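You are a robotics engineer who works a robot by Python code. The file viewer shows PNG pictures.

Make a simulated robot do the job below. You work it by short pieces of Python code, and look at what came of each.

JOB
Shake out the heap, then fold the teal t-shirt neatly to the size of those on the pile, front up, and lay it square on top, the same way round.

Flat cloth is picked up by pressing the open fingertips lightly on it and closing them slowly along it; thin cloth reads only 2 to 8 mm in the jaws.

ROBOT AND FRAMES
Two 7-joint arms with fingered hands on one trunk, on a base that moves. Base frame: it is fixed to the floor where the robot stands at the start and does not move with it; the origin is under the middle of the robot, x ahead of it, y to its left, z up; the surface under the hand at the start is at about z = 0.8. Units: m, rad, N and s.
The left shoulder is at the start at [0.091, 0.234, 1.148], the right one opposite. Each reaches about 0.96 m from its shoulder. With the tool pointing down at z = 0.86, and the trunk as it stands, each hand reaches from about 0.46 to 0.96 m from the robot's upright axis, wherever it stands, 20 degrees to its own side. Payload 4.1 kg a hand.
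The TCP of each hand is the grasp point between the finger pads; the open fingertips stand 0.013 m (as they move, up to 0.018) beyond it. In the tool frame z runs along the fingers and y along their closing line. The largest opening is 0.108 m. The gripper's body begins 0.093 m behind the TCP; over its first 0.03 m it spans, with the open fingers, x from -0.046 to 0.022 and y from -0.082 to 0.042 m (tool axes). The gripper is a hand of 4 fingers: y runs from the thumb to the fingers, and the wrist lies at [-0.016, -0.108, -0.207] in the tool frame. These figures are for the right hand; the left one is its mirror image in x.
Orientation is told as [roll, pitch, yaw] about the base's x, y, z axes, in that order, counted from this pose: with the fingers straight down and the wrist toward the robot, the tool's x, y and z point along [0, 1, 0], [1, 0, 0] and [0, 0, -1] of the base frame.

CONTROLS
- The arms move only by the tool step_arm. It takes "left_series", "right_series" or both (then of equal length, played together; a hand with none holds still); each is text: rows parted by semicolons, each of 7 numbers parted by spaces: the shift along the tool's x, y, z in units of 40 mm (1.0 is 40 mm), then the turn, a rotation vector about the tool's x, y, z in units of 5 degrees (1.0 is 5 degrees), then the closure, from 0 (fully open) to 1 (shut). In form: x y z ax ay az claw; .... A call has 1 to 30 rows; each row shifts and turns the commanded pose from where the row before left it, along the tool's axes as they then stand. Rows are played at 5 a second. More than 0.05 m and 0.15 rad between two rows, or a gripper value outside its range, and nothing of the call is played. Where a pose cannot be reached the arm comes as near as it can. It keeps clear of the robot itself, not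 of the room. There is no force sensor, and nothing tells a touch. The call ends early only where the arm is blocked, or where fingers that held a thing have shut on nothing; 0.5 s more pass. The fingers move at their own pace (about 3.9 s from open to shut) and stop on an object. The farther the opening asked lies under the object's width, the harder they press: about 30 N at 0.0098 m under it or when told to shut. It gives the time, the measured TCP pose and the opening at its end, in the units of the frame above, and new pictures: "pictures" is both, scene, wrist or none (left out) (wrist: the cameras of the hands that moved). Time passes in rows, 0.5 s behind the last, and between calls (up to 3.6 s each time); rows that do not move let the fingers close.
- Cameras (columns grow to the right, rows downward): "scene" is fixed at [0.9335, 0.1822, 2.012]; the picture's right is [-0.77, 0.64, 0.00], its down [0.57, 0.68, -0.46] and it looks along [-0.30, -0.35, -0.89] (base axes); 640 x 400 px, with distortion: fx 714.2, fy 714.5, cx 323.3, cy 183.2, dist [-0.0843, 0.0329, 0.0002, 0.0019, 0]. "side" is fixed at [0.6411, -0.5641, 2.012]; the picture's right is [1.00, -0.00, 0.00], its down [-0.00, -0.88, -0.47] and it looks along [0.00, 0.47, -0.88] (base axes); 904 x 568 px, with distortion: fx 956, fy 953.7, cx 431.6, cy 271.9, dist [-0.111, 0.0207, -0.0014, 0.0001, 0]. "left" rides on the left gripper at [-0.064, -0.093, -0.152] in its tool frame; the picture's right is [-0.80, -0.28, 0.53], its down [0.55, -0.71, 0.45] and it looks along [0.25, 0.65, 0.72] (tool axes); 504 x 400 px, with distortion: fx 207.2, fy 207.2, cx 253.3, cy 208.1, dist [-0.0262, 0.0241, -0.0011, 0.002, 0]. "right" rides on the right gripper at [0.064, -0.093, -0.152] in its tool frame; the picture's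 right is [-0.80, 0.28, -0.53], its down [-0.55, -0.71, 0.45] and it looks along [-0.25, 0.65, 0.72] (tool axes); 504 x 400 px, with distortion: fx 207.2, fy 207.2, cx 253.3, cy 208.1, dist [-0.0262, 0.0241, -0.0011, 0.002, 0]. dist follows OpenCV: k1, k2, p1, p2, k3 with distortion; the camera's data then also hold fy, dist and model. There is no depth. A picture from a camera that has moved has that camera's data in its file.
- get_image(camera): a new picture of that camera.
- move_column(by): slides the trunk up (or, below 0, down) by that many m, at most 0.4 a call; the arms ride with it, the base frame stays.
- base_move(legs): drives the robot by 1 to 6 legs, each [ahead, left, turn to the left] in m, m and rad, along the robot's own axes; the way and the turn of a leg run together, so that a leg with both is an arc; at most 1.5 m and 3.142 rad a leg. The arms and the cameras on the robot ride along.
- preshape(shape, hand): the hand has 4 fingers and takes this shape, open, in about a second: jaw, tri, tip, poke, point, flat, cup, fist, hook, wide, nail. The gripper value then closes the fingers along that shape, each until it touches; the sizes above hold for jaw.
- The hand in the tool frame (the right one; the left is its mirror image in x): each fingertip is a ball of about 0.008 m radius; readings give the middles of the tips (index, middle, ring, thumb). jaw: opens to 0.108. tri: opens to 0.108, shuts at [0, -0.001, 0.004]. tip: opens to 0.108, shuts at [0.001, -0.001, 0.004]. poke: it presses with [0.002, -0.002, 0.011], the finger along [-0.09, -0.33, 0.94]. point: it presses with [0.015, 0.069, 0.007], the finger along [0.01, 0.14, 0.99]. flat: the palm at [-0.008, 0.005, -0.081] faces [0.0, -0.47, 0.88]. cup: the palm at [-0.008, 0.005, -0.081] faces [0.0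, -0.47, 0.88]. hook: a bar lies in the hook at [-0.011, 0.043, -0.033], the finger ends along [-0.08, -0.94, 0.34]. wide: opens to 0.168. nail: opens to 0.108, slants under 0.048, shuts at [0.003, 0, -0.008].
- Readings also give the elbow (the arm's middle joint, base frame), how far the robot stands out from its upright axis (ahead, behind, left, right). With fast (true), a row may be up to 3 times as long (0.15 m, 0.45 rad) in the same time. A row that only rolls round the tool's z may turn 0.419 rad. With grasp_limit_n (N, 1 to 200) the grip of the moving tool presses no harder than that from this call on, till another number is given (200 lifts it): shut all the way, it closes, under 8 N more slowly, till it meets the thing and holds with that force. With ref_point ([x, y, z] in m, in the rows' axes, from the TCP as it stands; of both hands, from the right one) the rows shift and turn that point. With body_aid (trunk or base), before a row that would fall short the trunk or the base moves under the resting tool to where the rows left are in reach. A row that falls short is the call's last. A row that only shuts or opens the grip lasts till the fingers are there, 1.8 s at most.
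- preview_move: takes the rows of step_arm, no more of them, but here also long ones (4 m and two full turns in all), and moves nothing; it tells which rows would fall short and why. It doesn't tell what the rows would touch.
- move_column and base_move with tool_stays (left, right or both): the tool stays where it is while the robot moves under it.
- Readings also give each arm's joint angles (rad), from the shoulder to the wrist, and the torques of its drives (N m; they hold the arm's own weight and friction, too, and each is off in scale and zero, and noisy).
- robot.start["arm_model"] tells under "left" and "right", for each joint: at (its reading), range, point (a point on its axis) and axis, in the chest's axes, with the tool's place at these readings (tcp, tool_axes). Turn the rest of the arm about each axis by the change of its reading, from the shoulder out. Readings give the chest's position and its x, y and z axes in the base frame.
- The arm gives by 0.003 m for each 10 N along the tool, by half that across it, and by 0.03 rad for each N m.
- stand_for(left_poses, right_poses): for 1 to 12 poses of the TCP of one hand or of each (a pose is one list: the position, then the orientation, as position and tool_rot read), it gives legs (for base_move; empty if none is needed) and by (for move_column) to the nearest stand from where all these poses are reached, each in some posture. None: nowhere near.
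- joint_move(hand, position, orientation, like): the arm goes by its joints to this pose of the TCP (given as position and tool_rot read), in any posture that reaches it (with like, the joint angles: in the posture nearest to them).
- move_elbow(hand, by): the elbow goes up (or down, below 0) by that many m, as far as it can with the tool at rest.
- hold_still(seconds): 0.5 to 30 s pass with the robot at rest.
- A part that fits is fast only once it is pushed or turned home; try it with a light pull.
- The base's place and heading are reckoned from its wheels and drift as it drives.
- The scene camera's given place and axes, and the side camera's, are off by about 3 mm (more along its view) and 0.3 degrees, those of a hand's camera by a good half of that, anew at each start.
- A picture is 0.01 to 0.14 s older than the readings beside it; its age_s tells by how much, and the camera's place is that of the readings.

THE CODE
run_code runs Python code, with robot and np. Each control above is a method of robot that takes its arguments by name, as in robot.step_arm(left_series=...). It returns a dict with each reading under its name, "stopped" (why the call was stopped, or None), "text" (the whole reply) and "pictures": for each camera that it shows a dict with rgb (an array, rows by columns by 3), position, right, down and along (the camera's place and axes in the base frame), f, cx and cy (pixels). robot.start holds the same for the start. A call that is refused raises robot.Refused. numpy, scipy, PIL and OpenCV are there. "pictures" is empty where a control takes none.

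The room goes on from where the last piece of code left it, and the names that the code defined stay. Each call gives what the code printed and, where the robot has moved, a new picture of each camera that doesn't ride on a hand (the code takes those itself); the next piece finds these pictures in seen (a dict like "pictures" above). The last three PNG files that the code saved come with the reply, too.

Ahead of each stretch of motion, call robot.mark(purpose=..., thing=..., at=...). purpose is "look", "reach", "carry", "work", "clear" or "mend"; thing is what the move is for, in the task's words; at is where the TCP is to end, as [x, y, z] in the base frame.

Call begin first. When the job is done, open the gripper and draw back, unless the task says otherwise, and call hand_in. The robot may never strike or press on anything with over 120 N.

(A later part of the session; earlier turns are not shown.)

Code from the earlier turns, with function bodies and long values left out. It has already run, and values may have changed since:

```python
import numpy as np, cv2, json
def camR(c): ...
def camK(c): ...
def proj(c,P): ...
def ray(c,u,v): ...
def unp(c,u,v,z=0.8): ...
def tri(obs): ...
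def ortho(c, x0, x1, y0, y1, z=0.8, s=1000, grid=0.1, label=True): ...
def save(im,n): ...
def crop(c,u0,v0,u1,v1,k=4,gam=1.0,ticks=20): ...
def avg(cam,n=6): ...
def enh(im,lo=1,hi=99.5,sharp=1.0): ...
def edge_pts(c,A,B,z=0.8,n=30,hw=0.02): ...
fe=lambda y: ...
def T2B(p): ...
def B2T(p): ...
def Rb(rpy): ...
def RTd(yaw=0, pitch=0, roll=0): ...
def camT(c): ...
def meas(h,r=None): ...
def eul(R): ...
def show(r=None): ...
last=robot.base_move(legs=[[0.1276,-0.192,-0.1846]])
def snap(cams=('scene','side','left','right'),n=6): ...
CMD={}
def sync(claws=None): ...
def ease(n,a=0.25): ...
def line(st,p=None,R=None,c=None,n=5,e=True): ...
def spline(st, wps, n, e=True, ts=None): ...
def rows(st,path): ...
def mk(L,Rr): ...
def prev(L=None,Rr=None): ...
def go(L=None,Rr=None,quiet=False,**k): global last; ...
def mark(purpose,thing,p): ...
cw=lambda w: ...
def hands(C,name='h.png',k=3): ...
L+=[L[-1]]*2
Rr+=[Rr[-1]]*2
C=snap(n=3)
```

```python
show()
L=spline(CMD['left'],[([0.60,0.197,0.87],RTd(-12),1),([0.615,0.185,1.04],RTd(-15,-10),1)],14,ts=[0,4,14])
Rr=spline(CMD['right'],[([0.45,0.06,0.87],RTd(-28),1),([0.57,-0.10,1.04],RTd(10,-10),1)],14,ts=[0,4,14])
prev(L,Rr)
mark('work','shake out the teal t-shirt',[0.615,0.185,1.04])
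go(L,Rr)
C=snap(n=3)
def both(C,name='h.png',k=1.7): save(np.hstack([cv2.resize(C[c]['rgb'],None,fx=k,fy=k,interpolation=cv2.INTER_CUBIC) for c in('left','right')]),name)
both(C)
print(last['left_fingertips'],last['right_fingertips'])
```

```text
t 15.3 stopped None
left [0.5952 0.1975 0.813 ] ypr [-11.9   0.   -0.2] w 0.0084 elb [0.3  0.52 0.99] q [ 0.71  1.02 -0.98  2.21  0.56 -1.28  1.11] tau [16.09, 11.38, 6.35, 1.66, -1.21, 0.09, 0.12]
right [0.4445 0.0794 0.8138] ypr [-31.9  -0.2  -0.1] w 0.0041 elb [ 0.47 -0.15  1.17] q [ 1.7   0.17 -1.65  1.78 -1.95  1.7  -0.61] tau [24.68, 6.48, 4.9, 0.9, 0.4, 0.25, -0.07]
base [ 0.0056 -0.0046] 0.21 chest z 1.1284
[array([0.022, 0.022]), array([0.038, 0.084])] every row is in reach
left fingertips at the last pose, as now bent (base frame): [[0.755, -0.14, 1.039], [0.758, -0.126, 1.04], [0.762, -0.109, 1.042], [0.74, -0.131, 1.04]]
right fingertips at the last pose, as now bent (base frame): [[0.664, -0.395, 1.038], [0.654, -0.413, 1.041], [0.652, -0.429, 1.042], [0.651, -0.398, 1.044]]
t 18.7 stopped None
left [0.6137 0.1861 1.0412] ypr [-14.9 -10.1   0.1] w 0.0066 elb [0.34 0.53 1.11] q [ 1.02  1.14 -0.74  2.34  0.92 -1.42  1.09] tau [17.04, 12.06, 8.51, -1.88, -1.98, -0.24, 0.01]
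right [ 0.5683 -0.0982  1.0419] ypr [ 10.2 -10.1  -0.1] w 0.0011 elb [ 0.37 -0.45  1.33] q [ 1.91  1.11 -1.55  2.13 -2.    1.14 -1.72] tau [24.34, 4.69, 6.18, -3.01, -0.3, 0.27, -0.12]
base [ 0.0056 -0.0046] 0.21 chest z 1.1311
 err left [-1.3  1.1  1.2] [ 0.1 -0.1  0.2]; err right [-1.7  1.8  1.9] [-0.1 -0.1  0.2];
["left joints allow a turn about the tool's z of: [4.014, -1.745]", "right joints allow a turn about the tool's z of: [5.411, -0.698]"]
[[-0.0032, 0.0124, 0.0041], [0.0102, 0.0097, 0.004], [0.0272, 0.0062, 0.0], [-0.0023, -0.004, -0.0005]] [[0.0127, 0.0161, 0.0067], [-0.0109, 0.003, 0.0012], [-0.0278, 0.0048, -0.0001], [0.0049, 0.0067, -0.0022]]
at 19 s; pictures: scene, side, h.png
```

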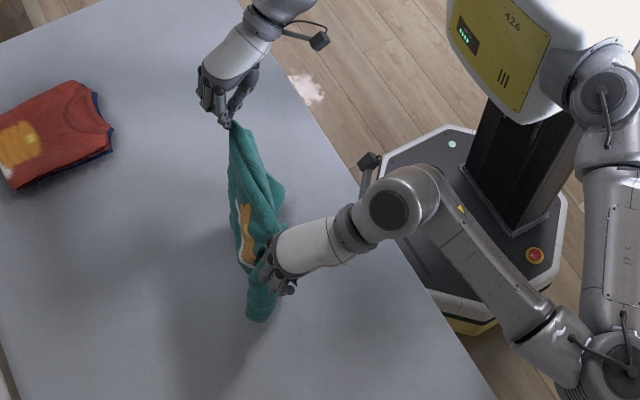

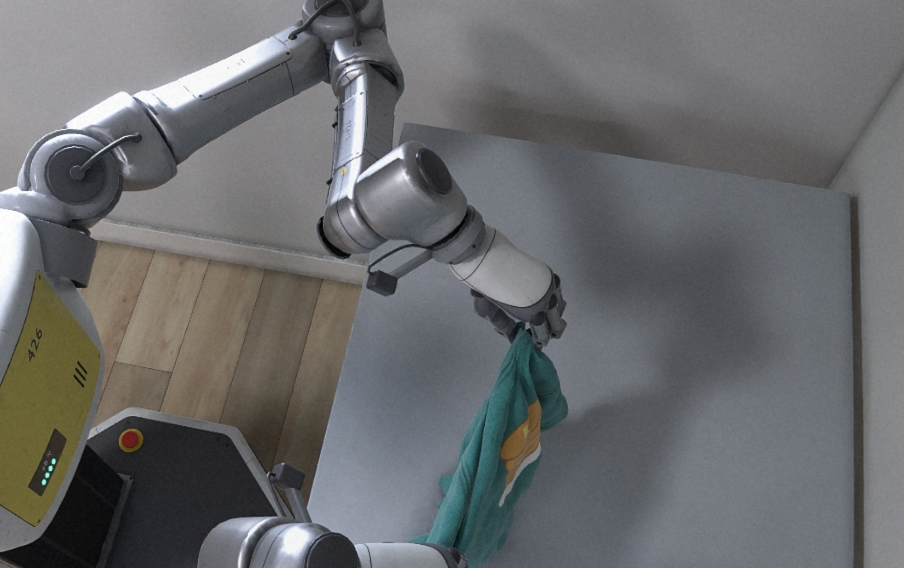

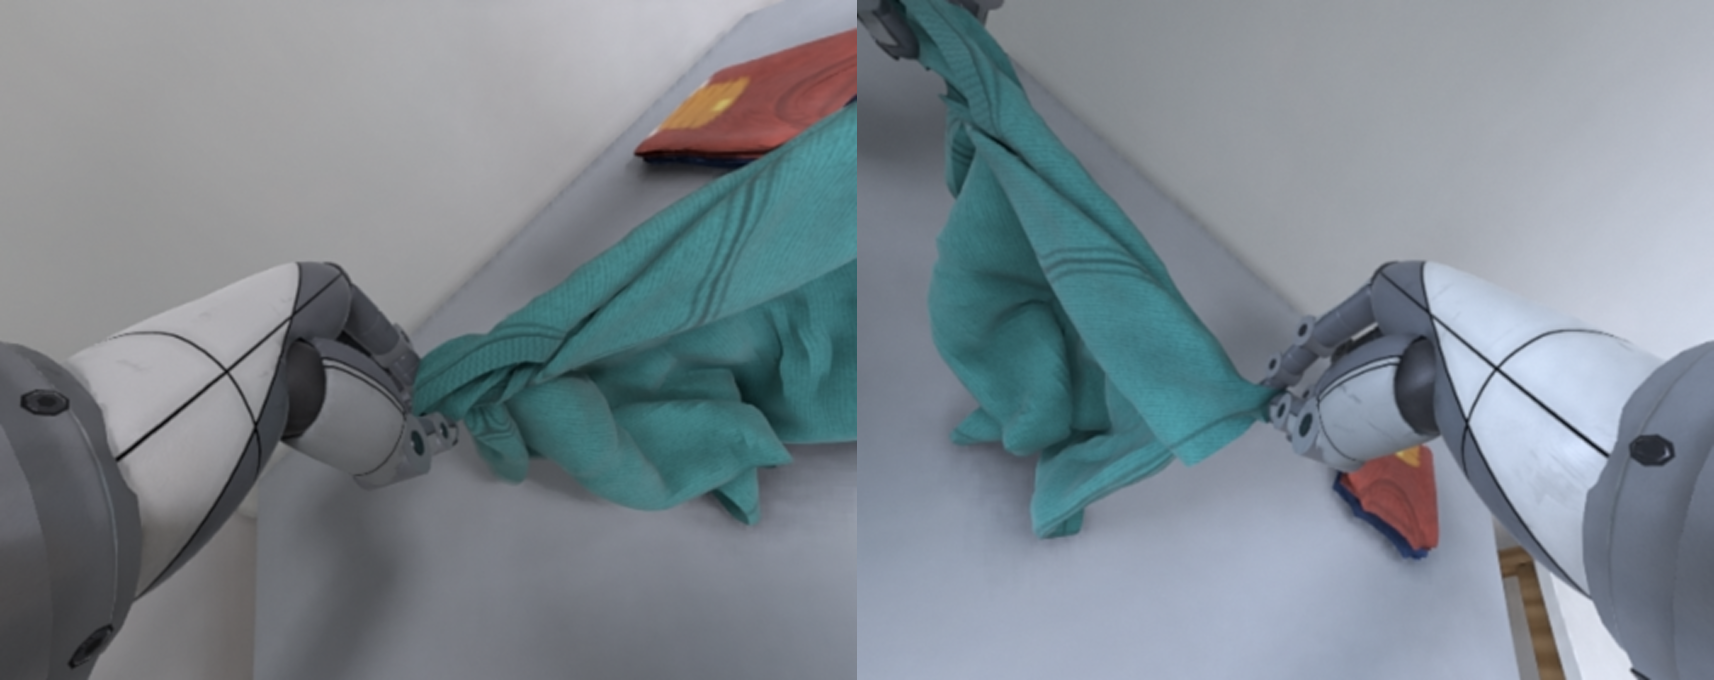

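```python
C=snap(n=8)
save(enh(crop(C['left'],220,130,460,320,5,0.8)),'a.png')
save(enh(crop(C['right'],0,0,290,330,3,0.8)),'b.png')
save(np.hstack([crop(C['side'],410,300,610,568,3,0.7),cv2.resize(crop(C['scene'],190,100,340,334,4,0.7),(516,804))]),'c.png')
```

```text
at 21 s; pictures: a.png, b.png, c.png
```

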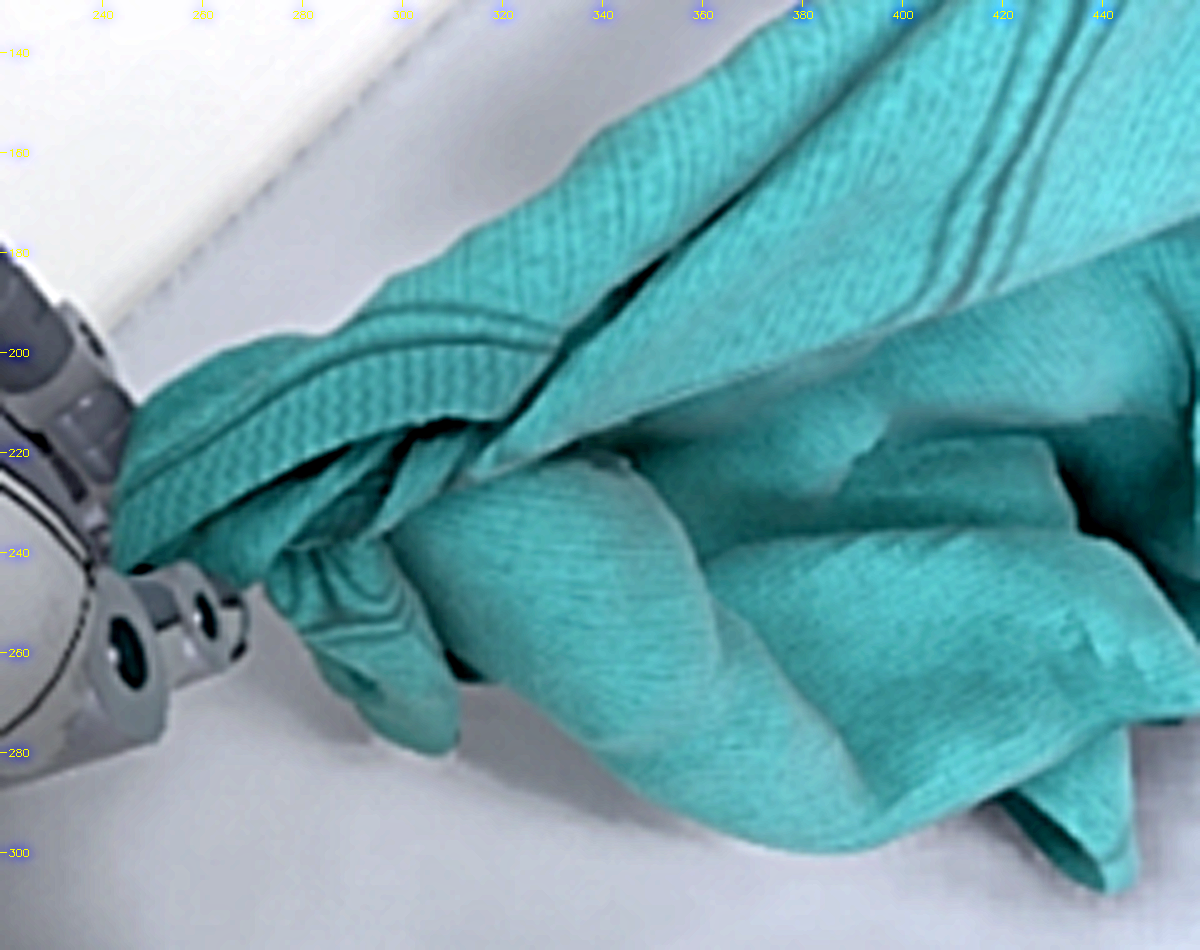

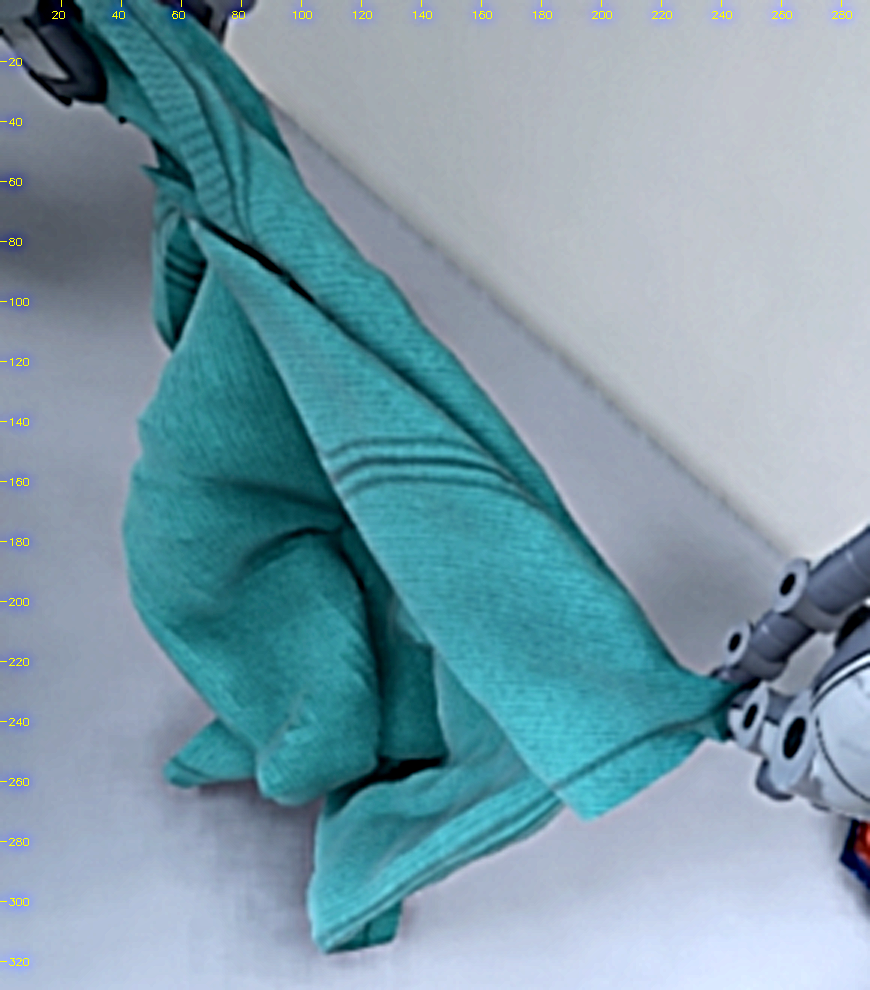

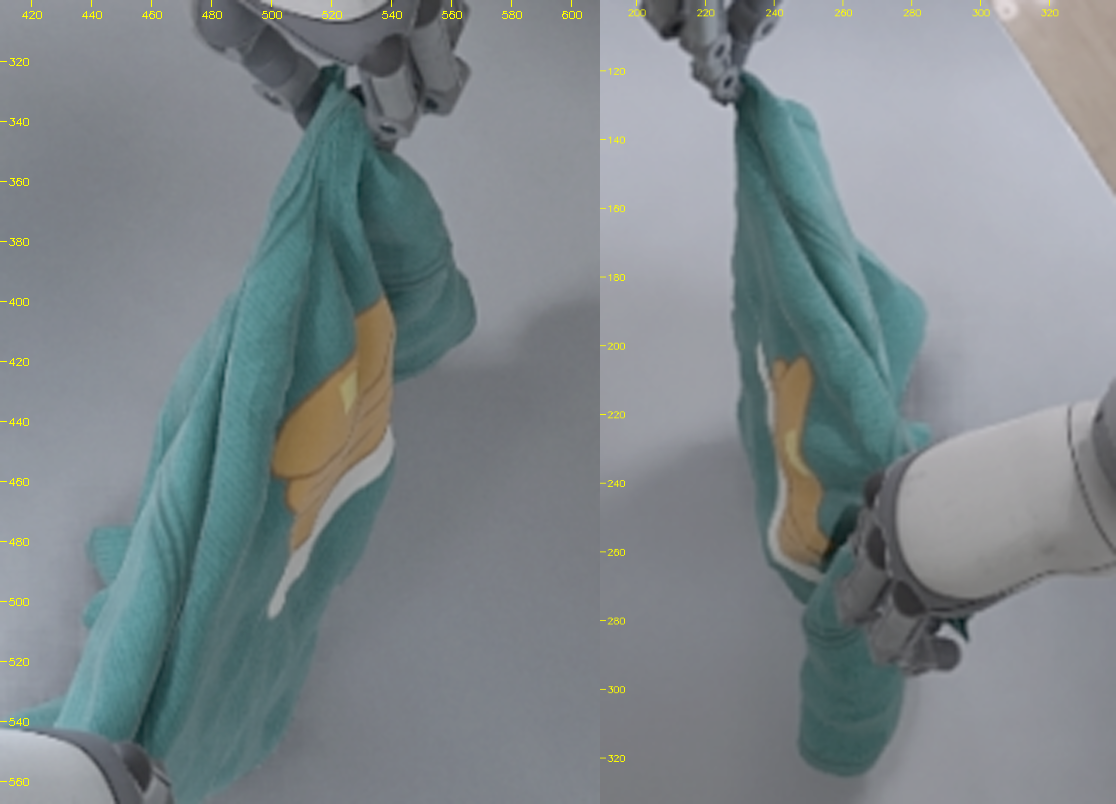

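```python
L=line(CMD['left'],[0.62,0.142,1.33],RTd(-15,-35),n=10)
Rr=line(CMD['right'],[0.62,-0.142,1.33],RTd(15,-35),n=10)
def shake(st,offs): return [(st[0]+np.array(o),st[1],st[2]) for o in offs]
offs=[(0.03,0,0.05),(0.06,0,0.08),(0.01,0,0.0),(-0.03,0,-0.03),(0.02,0,0.04),(0.06,0,0.08),(0.01,0,0.0),(-0.03,0,-0.03),(0.02,0,0.04),(0.05,0,0.07),(0.01,0,0.0),(0,0,0),(0,0,0)]
Ls=L+shake(L[-1],offs);Rs=Rr+shake(Rr[-1],offs)
r=prev(Ls,Rs)
if 'every row is in reach' in r['text']:
    mark('work','shake out the teal t-shirt',[0.62,0.142,1.33])
    go(Ls,Rs,fast=True)
    C=snap(n=3);both(C)
    print(last['left_fingertips'],last['right_fingertips'])
```

```text
[array([0.094, 0.053]), array([0.094, 0.054])] every row is in reach
left fingertips at the last pose, as now bent (base frame): [[0.751, -0.181, 1.335], [0.755, -0.169, 1.333], [0.757, -0.151, 1.334], [0.737, -0.174, 1.329]]
right fingertips at the last pose, as now bent (base frame): [[0.704, -0.436, 1.336], [0.685, -0.463, 1.331], [0.692, -0.479, 1.333], [0.693, -0.447, 1.338]]
t 26.2 stopped None
left [0.6195 0.1434 1.331 ] ypr [-15. -35.  -0.] w 0.0065 elb [0.38 0.48 1.23] q [ 1.48  1.11 -0.59  2.21  0.97 -1.5   1.09] tau [18.01, 9.41, 6.39, -4.66, -1.69, 0.29, 0.18]
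right [ 0.6184 -0.1399  1.3307] ypr [ 15.4 -35.   -0.4] w 0.0 elb [ 0.27 -0.5   1.38] q [ 2.16  1.35 -1.39  1.86 -1.81  0.99 -2.19] tau [21.29, 1.54, 6.35, -5.78, -0.41, -0.31, -0.14]
base [ 0.0057 -0.0046] 0.21 chest z 1.1308
 err left [-0.5  1.4  1. ] [-0. -0.  0.]; err right [-1.6  2.1  0.7] [-0.3 -0.1  0.2];
["left joints allow a turn about the tool's z of: [3.84, -1.92]", "right joints allow a turn about the tool's z of: [5.76, -0.349]"]
[[-0.0019, 0.0129, 0.0036], [0.0102, 0.0097, 0.004], [0.0272, 0.0062, 0.0], [-0.0023, -0.0029, 0.0006]] [[0.0144, 0.0173, 0.0067], [-0.0117, -0.003, -0.0018], [-0.0269, 0.0012, 0.0], [0.0049, 0.0092, -0.0018]]
at 27 s; pictures: scene, side, h.png
```

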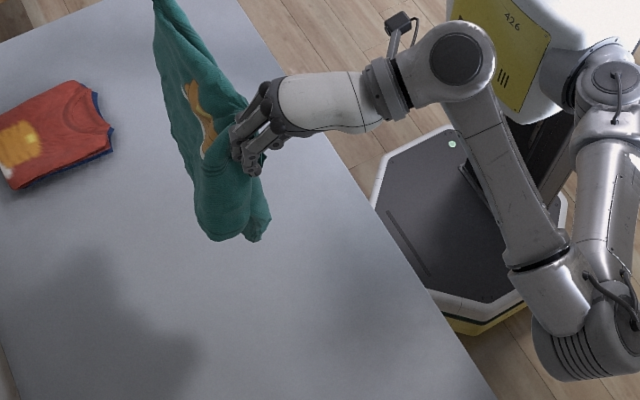

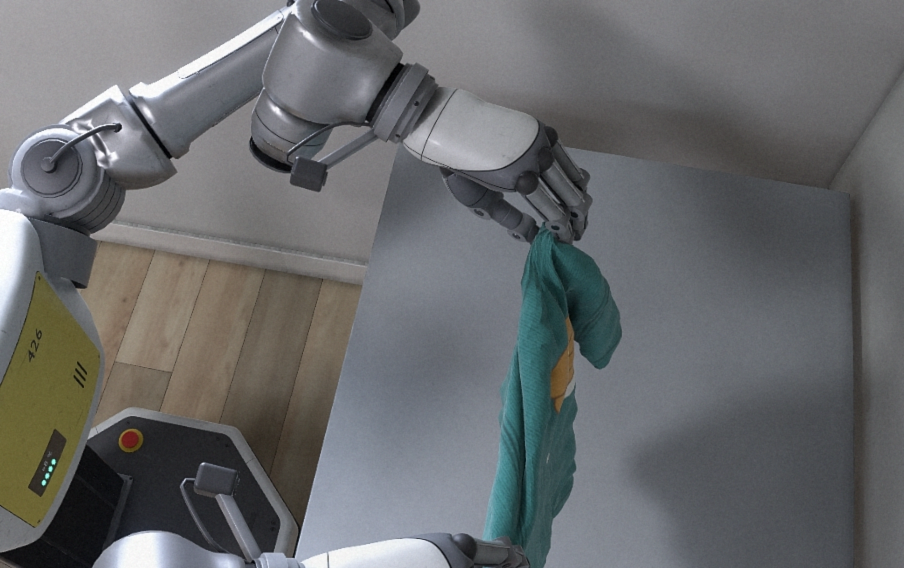

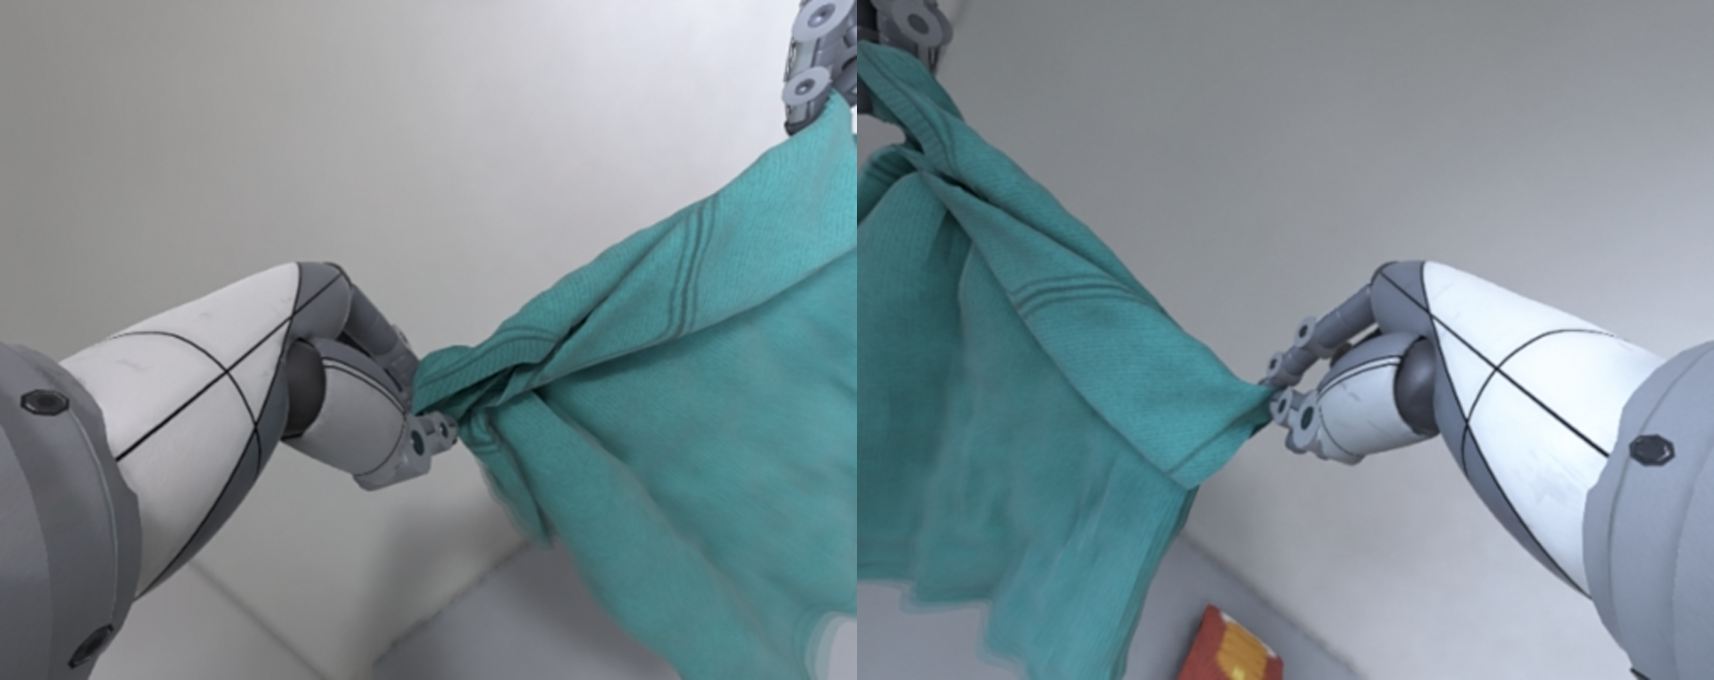

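```python
C=snap(n=1);both(C,k=1.8)
save(np.hstack([crop(C['side'],440,200,660,568,2,0.7),cv2.resize(crop(C['scene'],130,0,300,260,3,0.7),(481,736))]),'c.png')
def vplane(c,x,y0,y1,z0,z1,s=1200):
    H=int((z1-z0)*s);W=int((y1-y0)*s)
    zs=z1-(np.arange(H)+.5)/s; ys=y1-(np.arange(W)+.5)/s
    Z,Y=np.meshgrid(zs,ys,indexing='ij')
    uv=proj(c,np.stack([np.full(Z.size,x),Y.ravel(),Z.ravel()],1)).astype(np.float32)
    im=np.ascontiguousarray(cv2.remap(c['rgb'],uv[:,0].reshape(H,W),uv[:,1].reshape(H,W),cv2.INTER_CUBIC))
    for z in np.arange(np.ceil(z0*10)/10,z1,0.1):
        r=int((z1-z)*s);cv2.line(im,(0,r),(W,r),(160,160,0),1);cv2.putText(im,f'{z:.1f}',(2,r-2),0,0.4,(255,255,0),1)
    for y in np.arange(np.ceil(y0*10)/10,y1,0.1):
        r=int((y1-y)*s);cv2.line(im,(r,0),(r,H),(160,160,0),1);cv2.putText(im,f'{y:.1f}',(r+2,12),0,0.4,(255,255,0),1)
    return im
save(np.hstack([vplane(C[k],0.62,-0.28,0.32,0.78,1.4) for k in('left','right')]),'a.png')
```

```text
at 30 s; pictures: h.png, c.png, a.png
```

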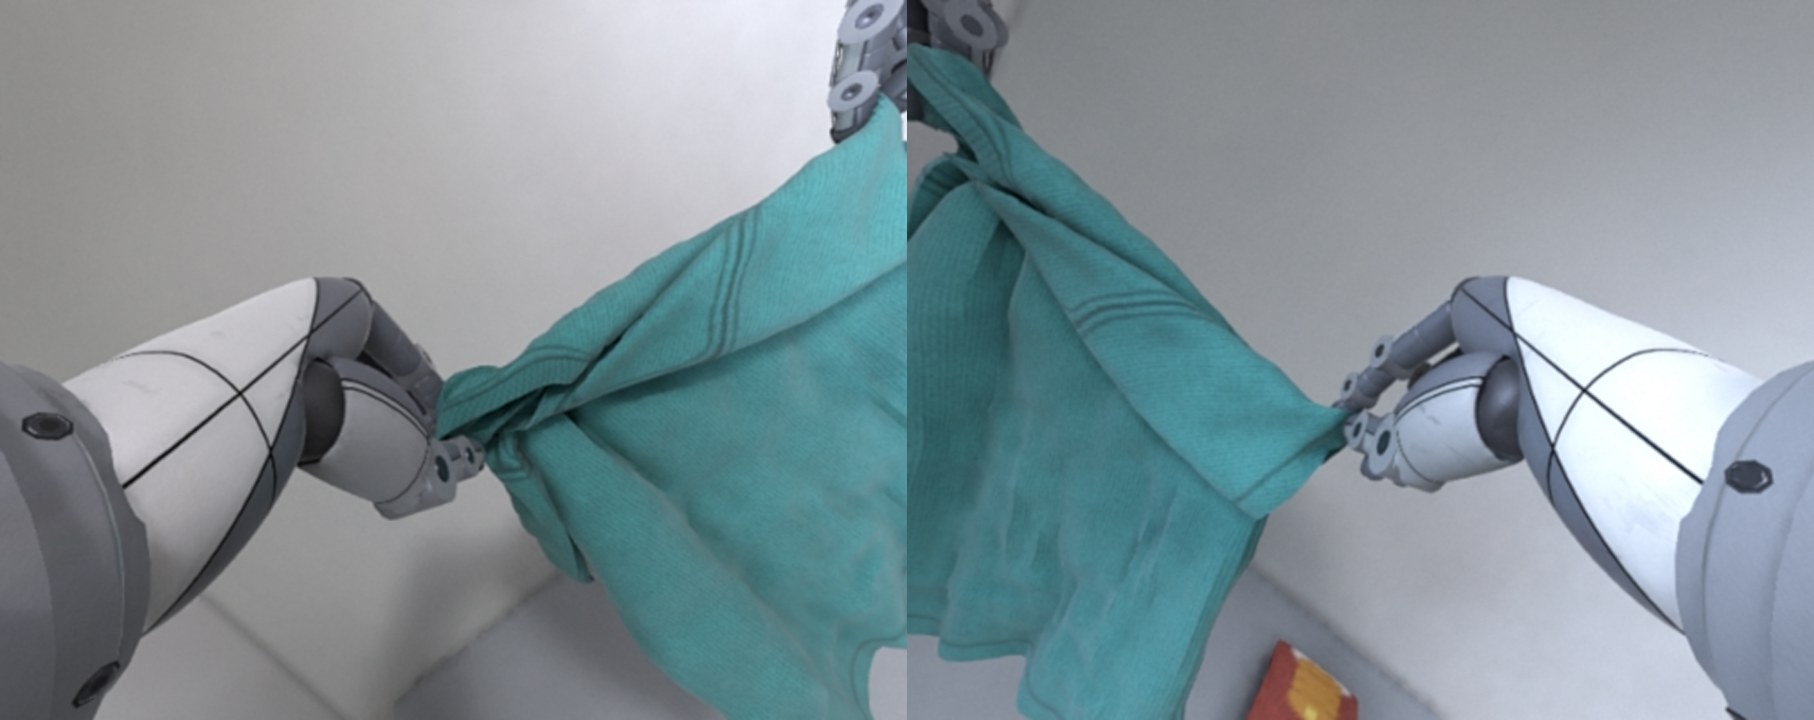

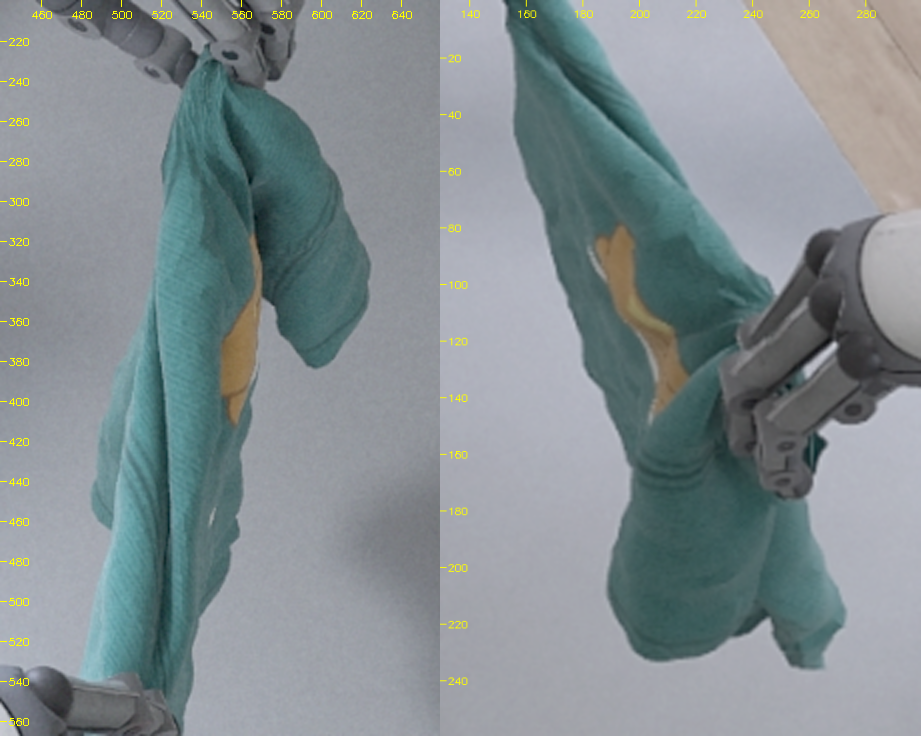

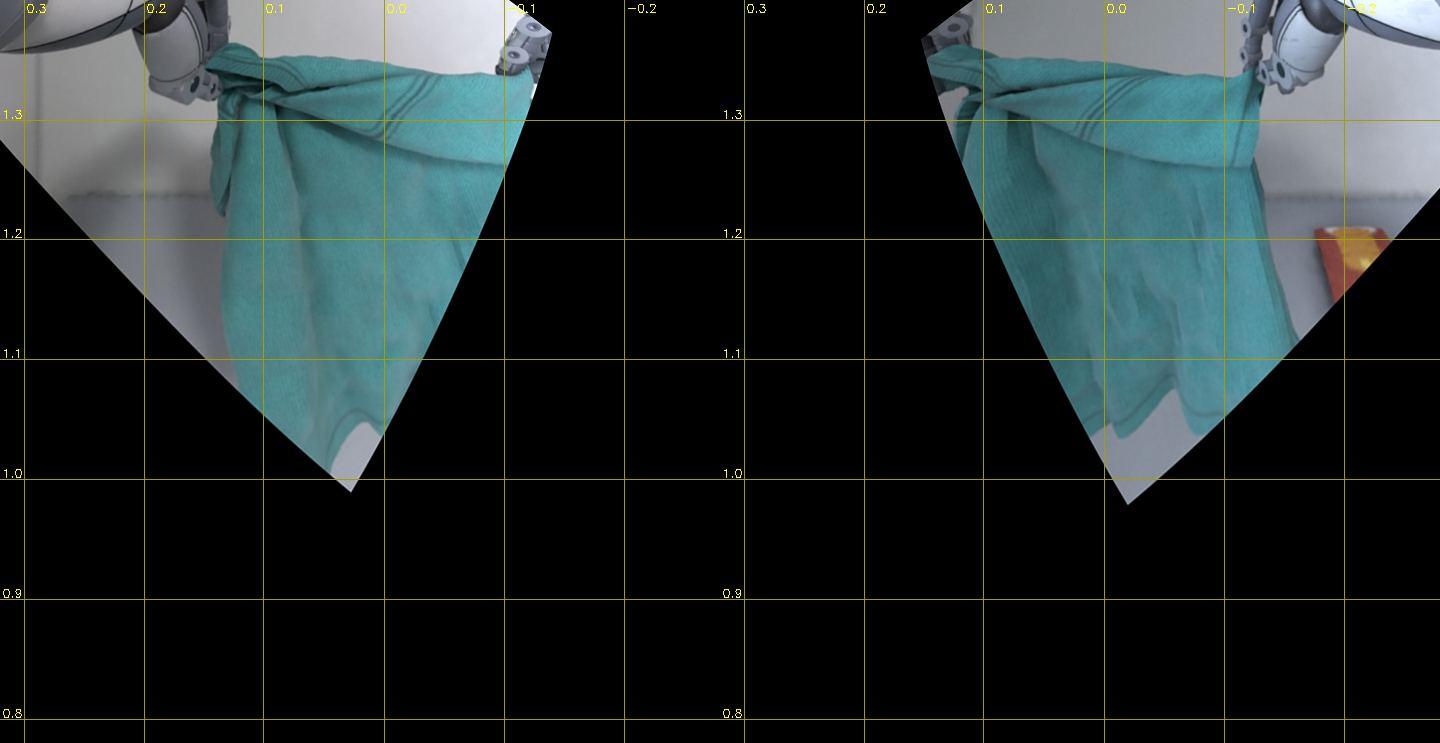

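```python
def pair(wps,n,yl,yr,ts=None,c=1,e=True):
    # wps: (x,z,yaw,pitch)
    L=spline(CMD['left'],[([x,yl,z],RTd(-yw,pt),c) for x,z,yw,pt in wps],n,e,ts)
    Rr=spline(CMD['right'],[([x,yr,z],RTd(yw,pt),c) for x,z,yw,pt in wps],n,e,ts)
    return L,Rr
L,Rr=pair([(0.80,1.29,15,-35),(0.865,1.19,15,-35),(0.81,1.05,15,-30),(0.66,0.90,15,-25),(0.48,0.835,15,-20)],27,0.165,-0.119)
r=prev(L,Rr)
if 'every row is in reach' in r['text']:
    mark('work','lay the teal t-shirt out',[0.48,0.165,0.835])
    go(L,Rr)
    C=snap(n=3);both(C)
```

```text
[array([0.043, 0.023]), array([0.043, 0.023])] every row is in reach
left fingertips at the last pose, as now bent (base frame): [[0.62, -0.133, 0.836], [0.622, -0.121, 0.835], [0.625, -0.103, 0.838], [0.605, -0.126, 0.835]]
right fingertips at the last pose, as now bent (base frame): [[0.572, -0.39, 0.835], [0.552, -0.416, 0.836], [0.559, -0.433, 0.837], [0.562, -0.4, 0.841]]
t 35.9 stopped None
left [0.4777 0.1653 0.836 ] ypr [-14.9 -20.3  -0.1] w 0.0065 elb [0.36 0.51 1.17] q [ 1.44  1.14 -2.34  2.52 -0.41 -1.3   2.2 ] tau [15.12, 8.41, 3.15, 2.49, -1.1, -1.0, -0.04]
right [ 0.4787 -0.1211  0.8367] ypr [ 15.2 -19.6   0.2] w 0.0 elb [ 0.25 -0.5   0.9 ] q [ 0.43  0.81 -0.58  2.51 -2.86  1.46 -2.27] tau [15.65, 6.79, 5.09, 5.03, -0.48, -0.33, -0.02]
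base [ 0.0055 -0.0047] 0.21 chest z 1.1303
 err left [-2.3  0.3  1. ] [-0.2 -0.2  0.1]; err right [-1.3 -2.1  1.7] [0.1 0.4 0.3];
["left joints allow a turn about the tool's z of: [5.934, 0.0]", "right joints allow a turn about the tool's z of: [0.0, -0.873]"]
at 36 s; pictures: scene, side, h.png
```

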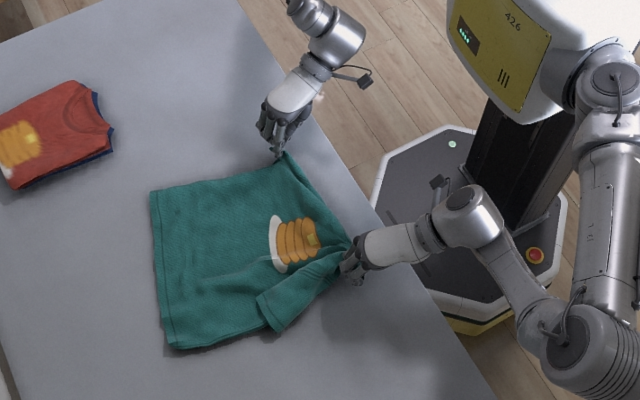

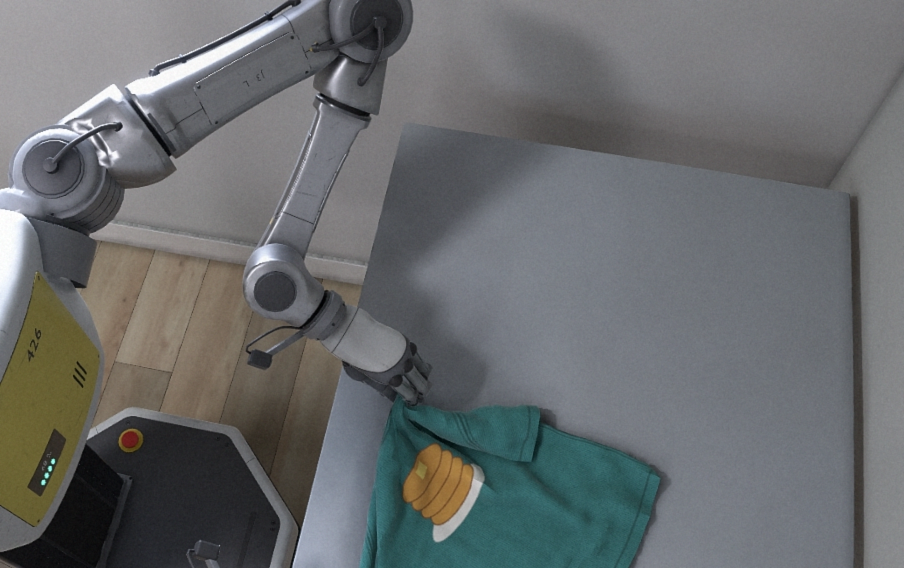

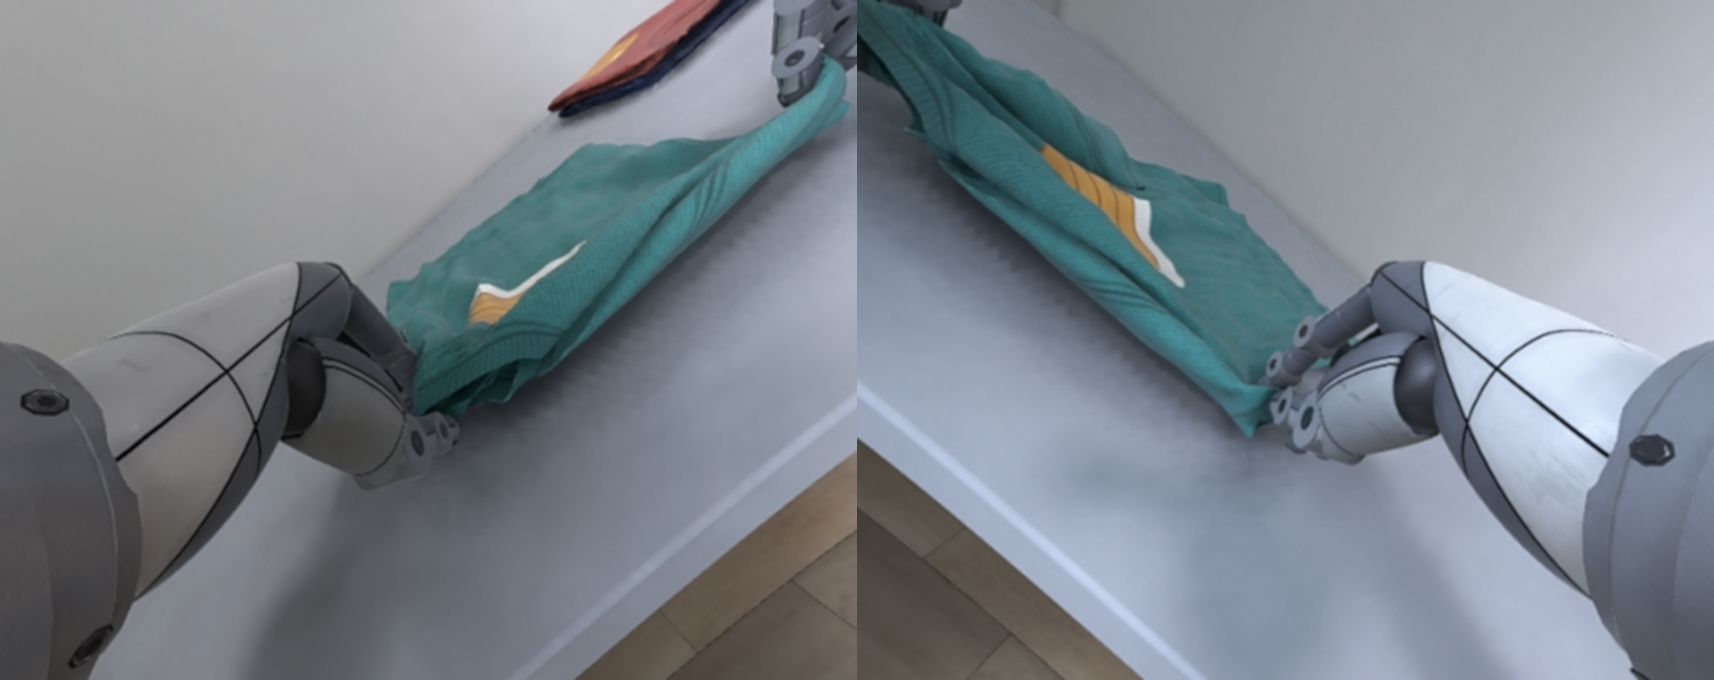

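```python
C=snap(n=6)
def top(C,x0=0.38,x1=1.0,y0=-0.3,y1=0.36,z=0.803,s=1300,cams=('scene','side'),name='a.png',grid=0.05,gam=0.75):
    ims=[ortho(C[k],x0,x1,y0,y1,z=z,s=s,grid=grid) for k in cams]
    im=np.hstack(ims);save((255*(im/255.)**gam).astype(np.uint8),name)
top(C)
print(r.keys())
```

```text
dict_keys(['stopped', 'text', 'every row is in reach', 'left fingertips at the last pose, as now bent (base frame)', 'right fingertips at the last pose, as now bent (base frame)', 'pictures'])
at 36 s; pictures: a.png
```

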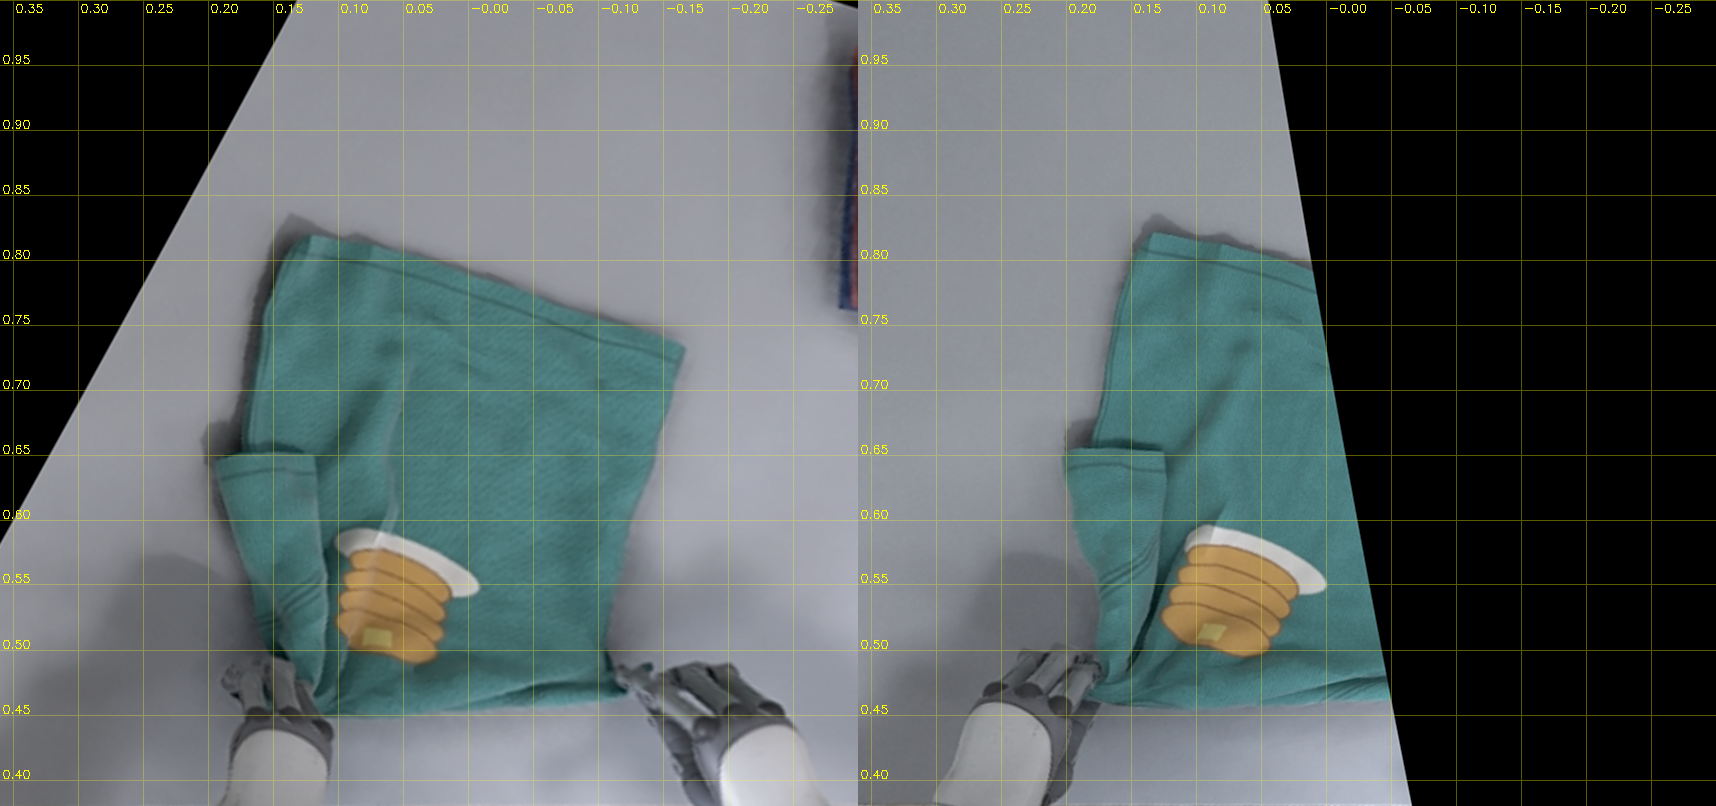

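```python
C=snap(('scene','side'),n=16)
save(np.hstack([enh(crop(C['scene'],150,290,230,365,10,0.7,10)),enh(crop(C['side'],590,435,684,529,8,0.7,10))[:750]]),'a.png')
save(enh(crop(C['scene'],135,170,215,245,10,0.7,10)),'b.png')
```

```text
at 36 s; pictures: a.png, b.png
```

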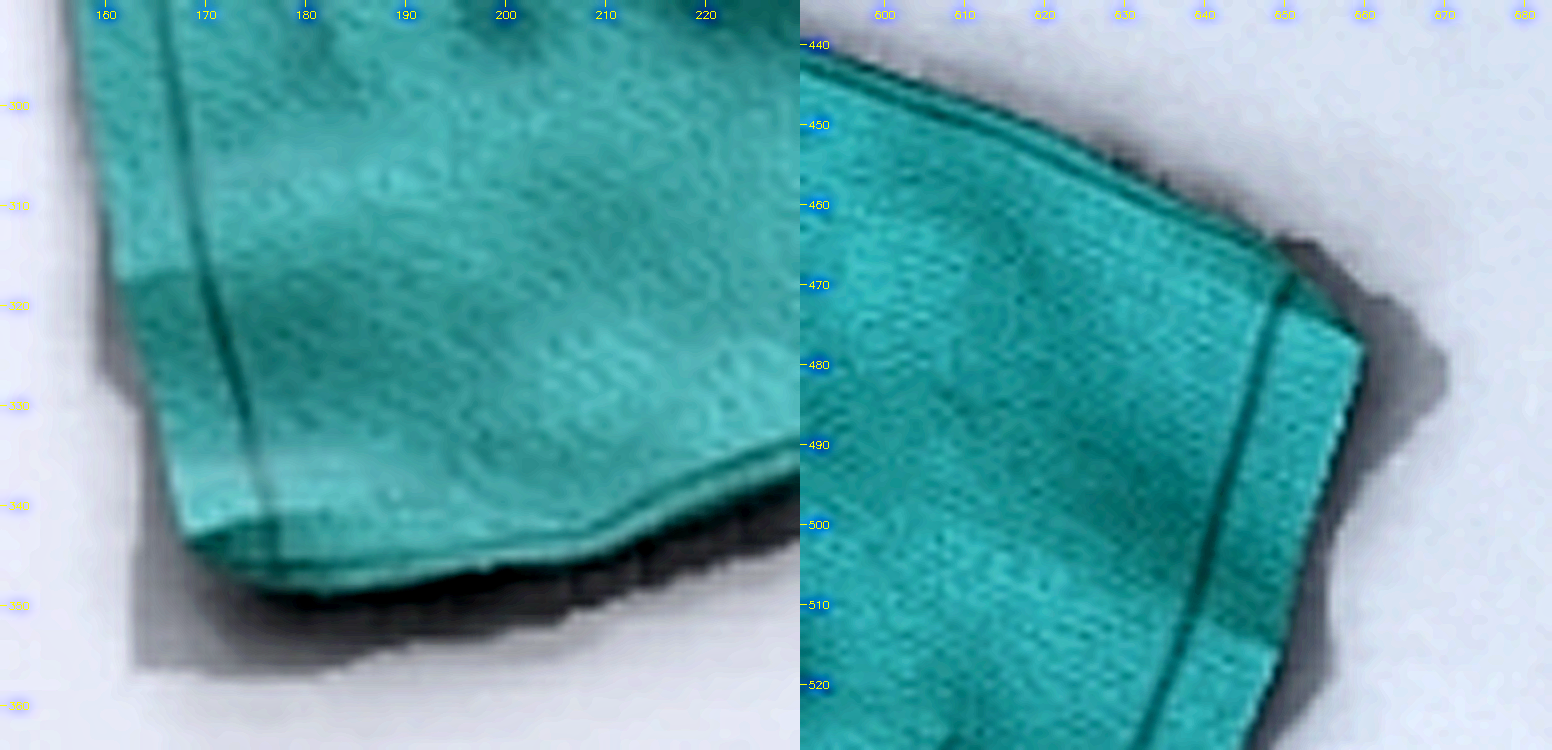

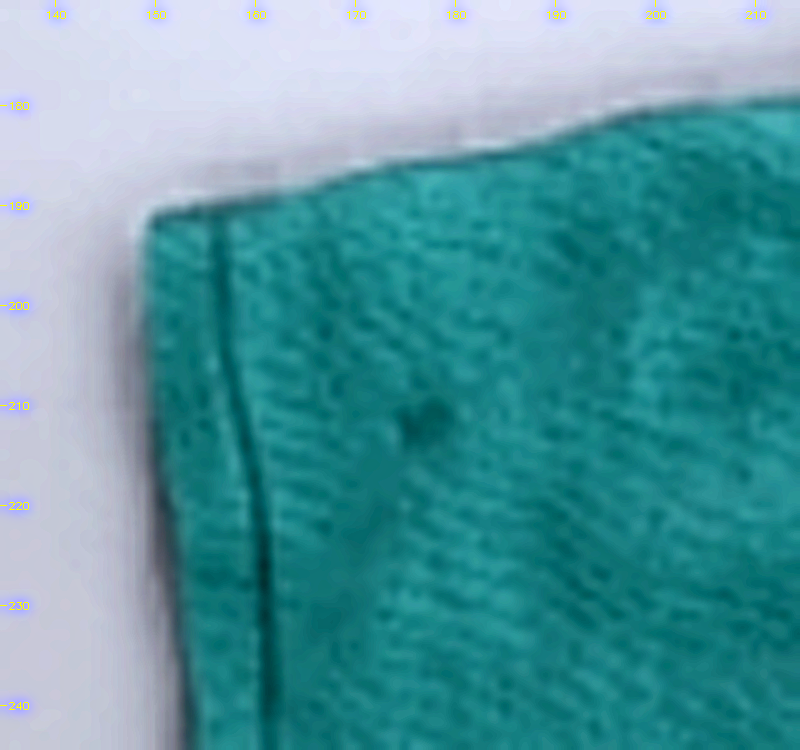

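```python
mark('clear','teal t-shirt',[0.48,0.165,0.86])
L=line(CMD['left'],c=cw(0.025),n=4,e=False);Rr=line(CMD['right'],c=cw(0.025),n=4,e=False)
L+=spline(L[-1],[([0.49,0.175,0.89],RTd(-15,-15),cw(0.046)),([0.64,0.16,0.92],RTd(-14,-5),cw(0.046)),([0.778,0.135,0.865],RTd(-14,0),cw(0.046))],16,ts=[0,4,10,16])
Rr+=spline(Rr[-1],[([0.49,-0.135,0.89],RTd(12,-15),cw(0.046)),([0.60,-0.14,0.92],RTd(0,-5),cw(0.046)),([0.698,-0.14,0.865],RTd(-14,0),cw(0.046))],16,ts=[0,4,10,16])
r=prev(L,Rr)
if 'every row is in reach' in r['text']:
    mark('reach','hem corners of the teal t-shirt',[0.778,0.135,0.865])
    go(L,Rr)
    C=snap(n=4);both(C)
    a=np.hstack([ortho(C['left'],0.70,0.88,0.04,0.22,z=0.805,s=3000,grid=0.02),ortho(C['right'],0.62,0.80,-0.22,-0.04,z=0.803,s=3000,grid=0.02)]);save(a,'a.png')
```

```text
[array([0.039, 0.036]), array([0.028, 0.055])] left hand would fall short: row 6, 7, 8 (row 6: joint 3, 4 at its end (1 is at the shoulder); short by 0.008 m and 0.017 rad; another posture of the arm reaches the last pose; with body_aid the robot looks for a place from which the rows are in reach)
left fingertips at the last pose, as now bent (base frame): [[0.907, -0.218, 0.862], [0.908, -0.205, 0.862], [0.912, -0.188, 0.866], [0.891, -0.21, 0.866]]
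right fingertips at the last pose, as now bent (base frame): [[0.786, -0.46, 0.86], [0.757, -0.475, 0.868], [0.755, -0.492, 0.867], [0.775, -0.466, 0.869]]
at 36 s; pictures: scene, side
```

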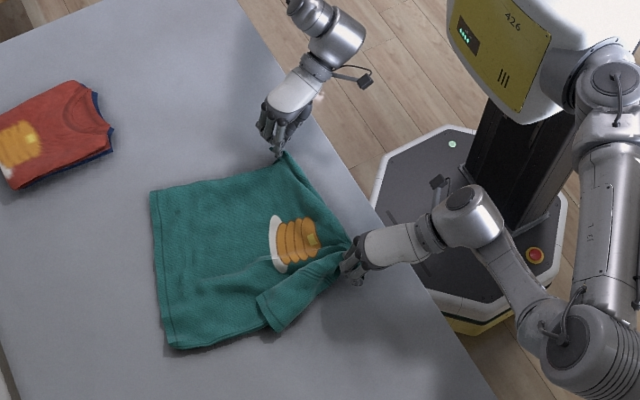

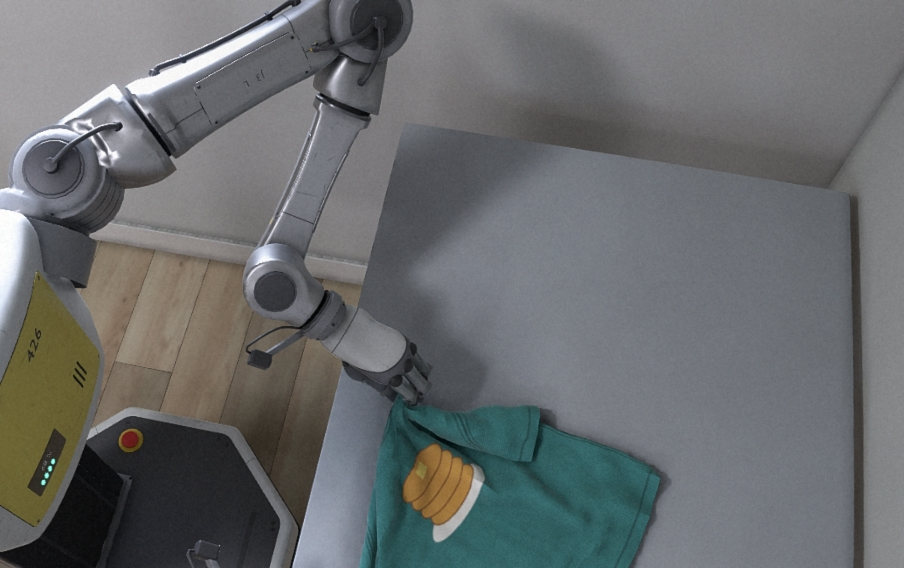

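```python
L=line(CMD['left'],c=cw(0.025),n=4,e=False);Rr=line(CMD['right'],c=cw(0.025),n=4,e=False)
L+=spline(L[-1],[([0.50,0.175,0.885],RTd(-12,-8),cw(0.046)),([0.64,0.16,0.92],RTd(-13,0),cw(0.046)),([0.778,0.135,0.865],RTd(-14,0),cw(0.046))],16,ts=[0,4,10,16])
Rr+=spline(Rr[-1],[([0.495,-0.135,0.885],RTd(12,-10),cw(0.046)),([0.60,-0.14,0.92],RTd(0,0),cw(0.046)),([0.698,-0.14,0.865],RTd(-14,0),cw(0.046))],16,ts=[0,4,10,16])
r=prev(L,Rr)
if 'every row is in reach' in r['text']:
    mark('reach','hem corners of the teal t-shirt',[0.778,0.135,0.865])
    go(L,Rr)
    C=snap(n=4);both(C)
    a=np.hstack([ortho(C['left'],0.70,0.88,0.04,0.22,z=0.805,s=3000,grid=0.02),ortho(C['right'],0.62,0.80,-0.22,-0.04,z=0.803,s=3000,grid=0.02)]);save(a,'a.png')
```

```text
[array([0.035, 0.065]), array([0.027, 0.055])] left hand would fall short: row 6, 7, 8 (row 6: joint 3, 4 at its end (1 is at the shoulder); short by 0.008 m and 0.035 rad; another posture of the arm reaches the last pose; with body_aid the robot looks for a place from which the rows are in reach)
left fingertips at the last pose, as now bent (base frame): [[0.906, -0.218, 0.862], [0.908, -0.205, 0.862], [0.912, -0.188, 0.866], [0.891, -0.211, 0.866]]
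right fingertips at the last pose, as now bent (base frame): [[0.786, -0.46, 0.86], [0.758, -0.474, 0.868], [0.755, -0.492, 0.867], [0.775, -0.466, 0.869]]
at 36 s; pictures: scene, side
```

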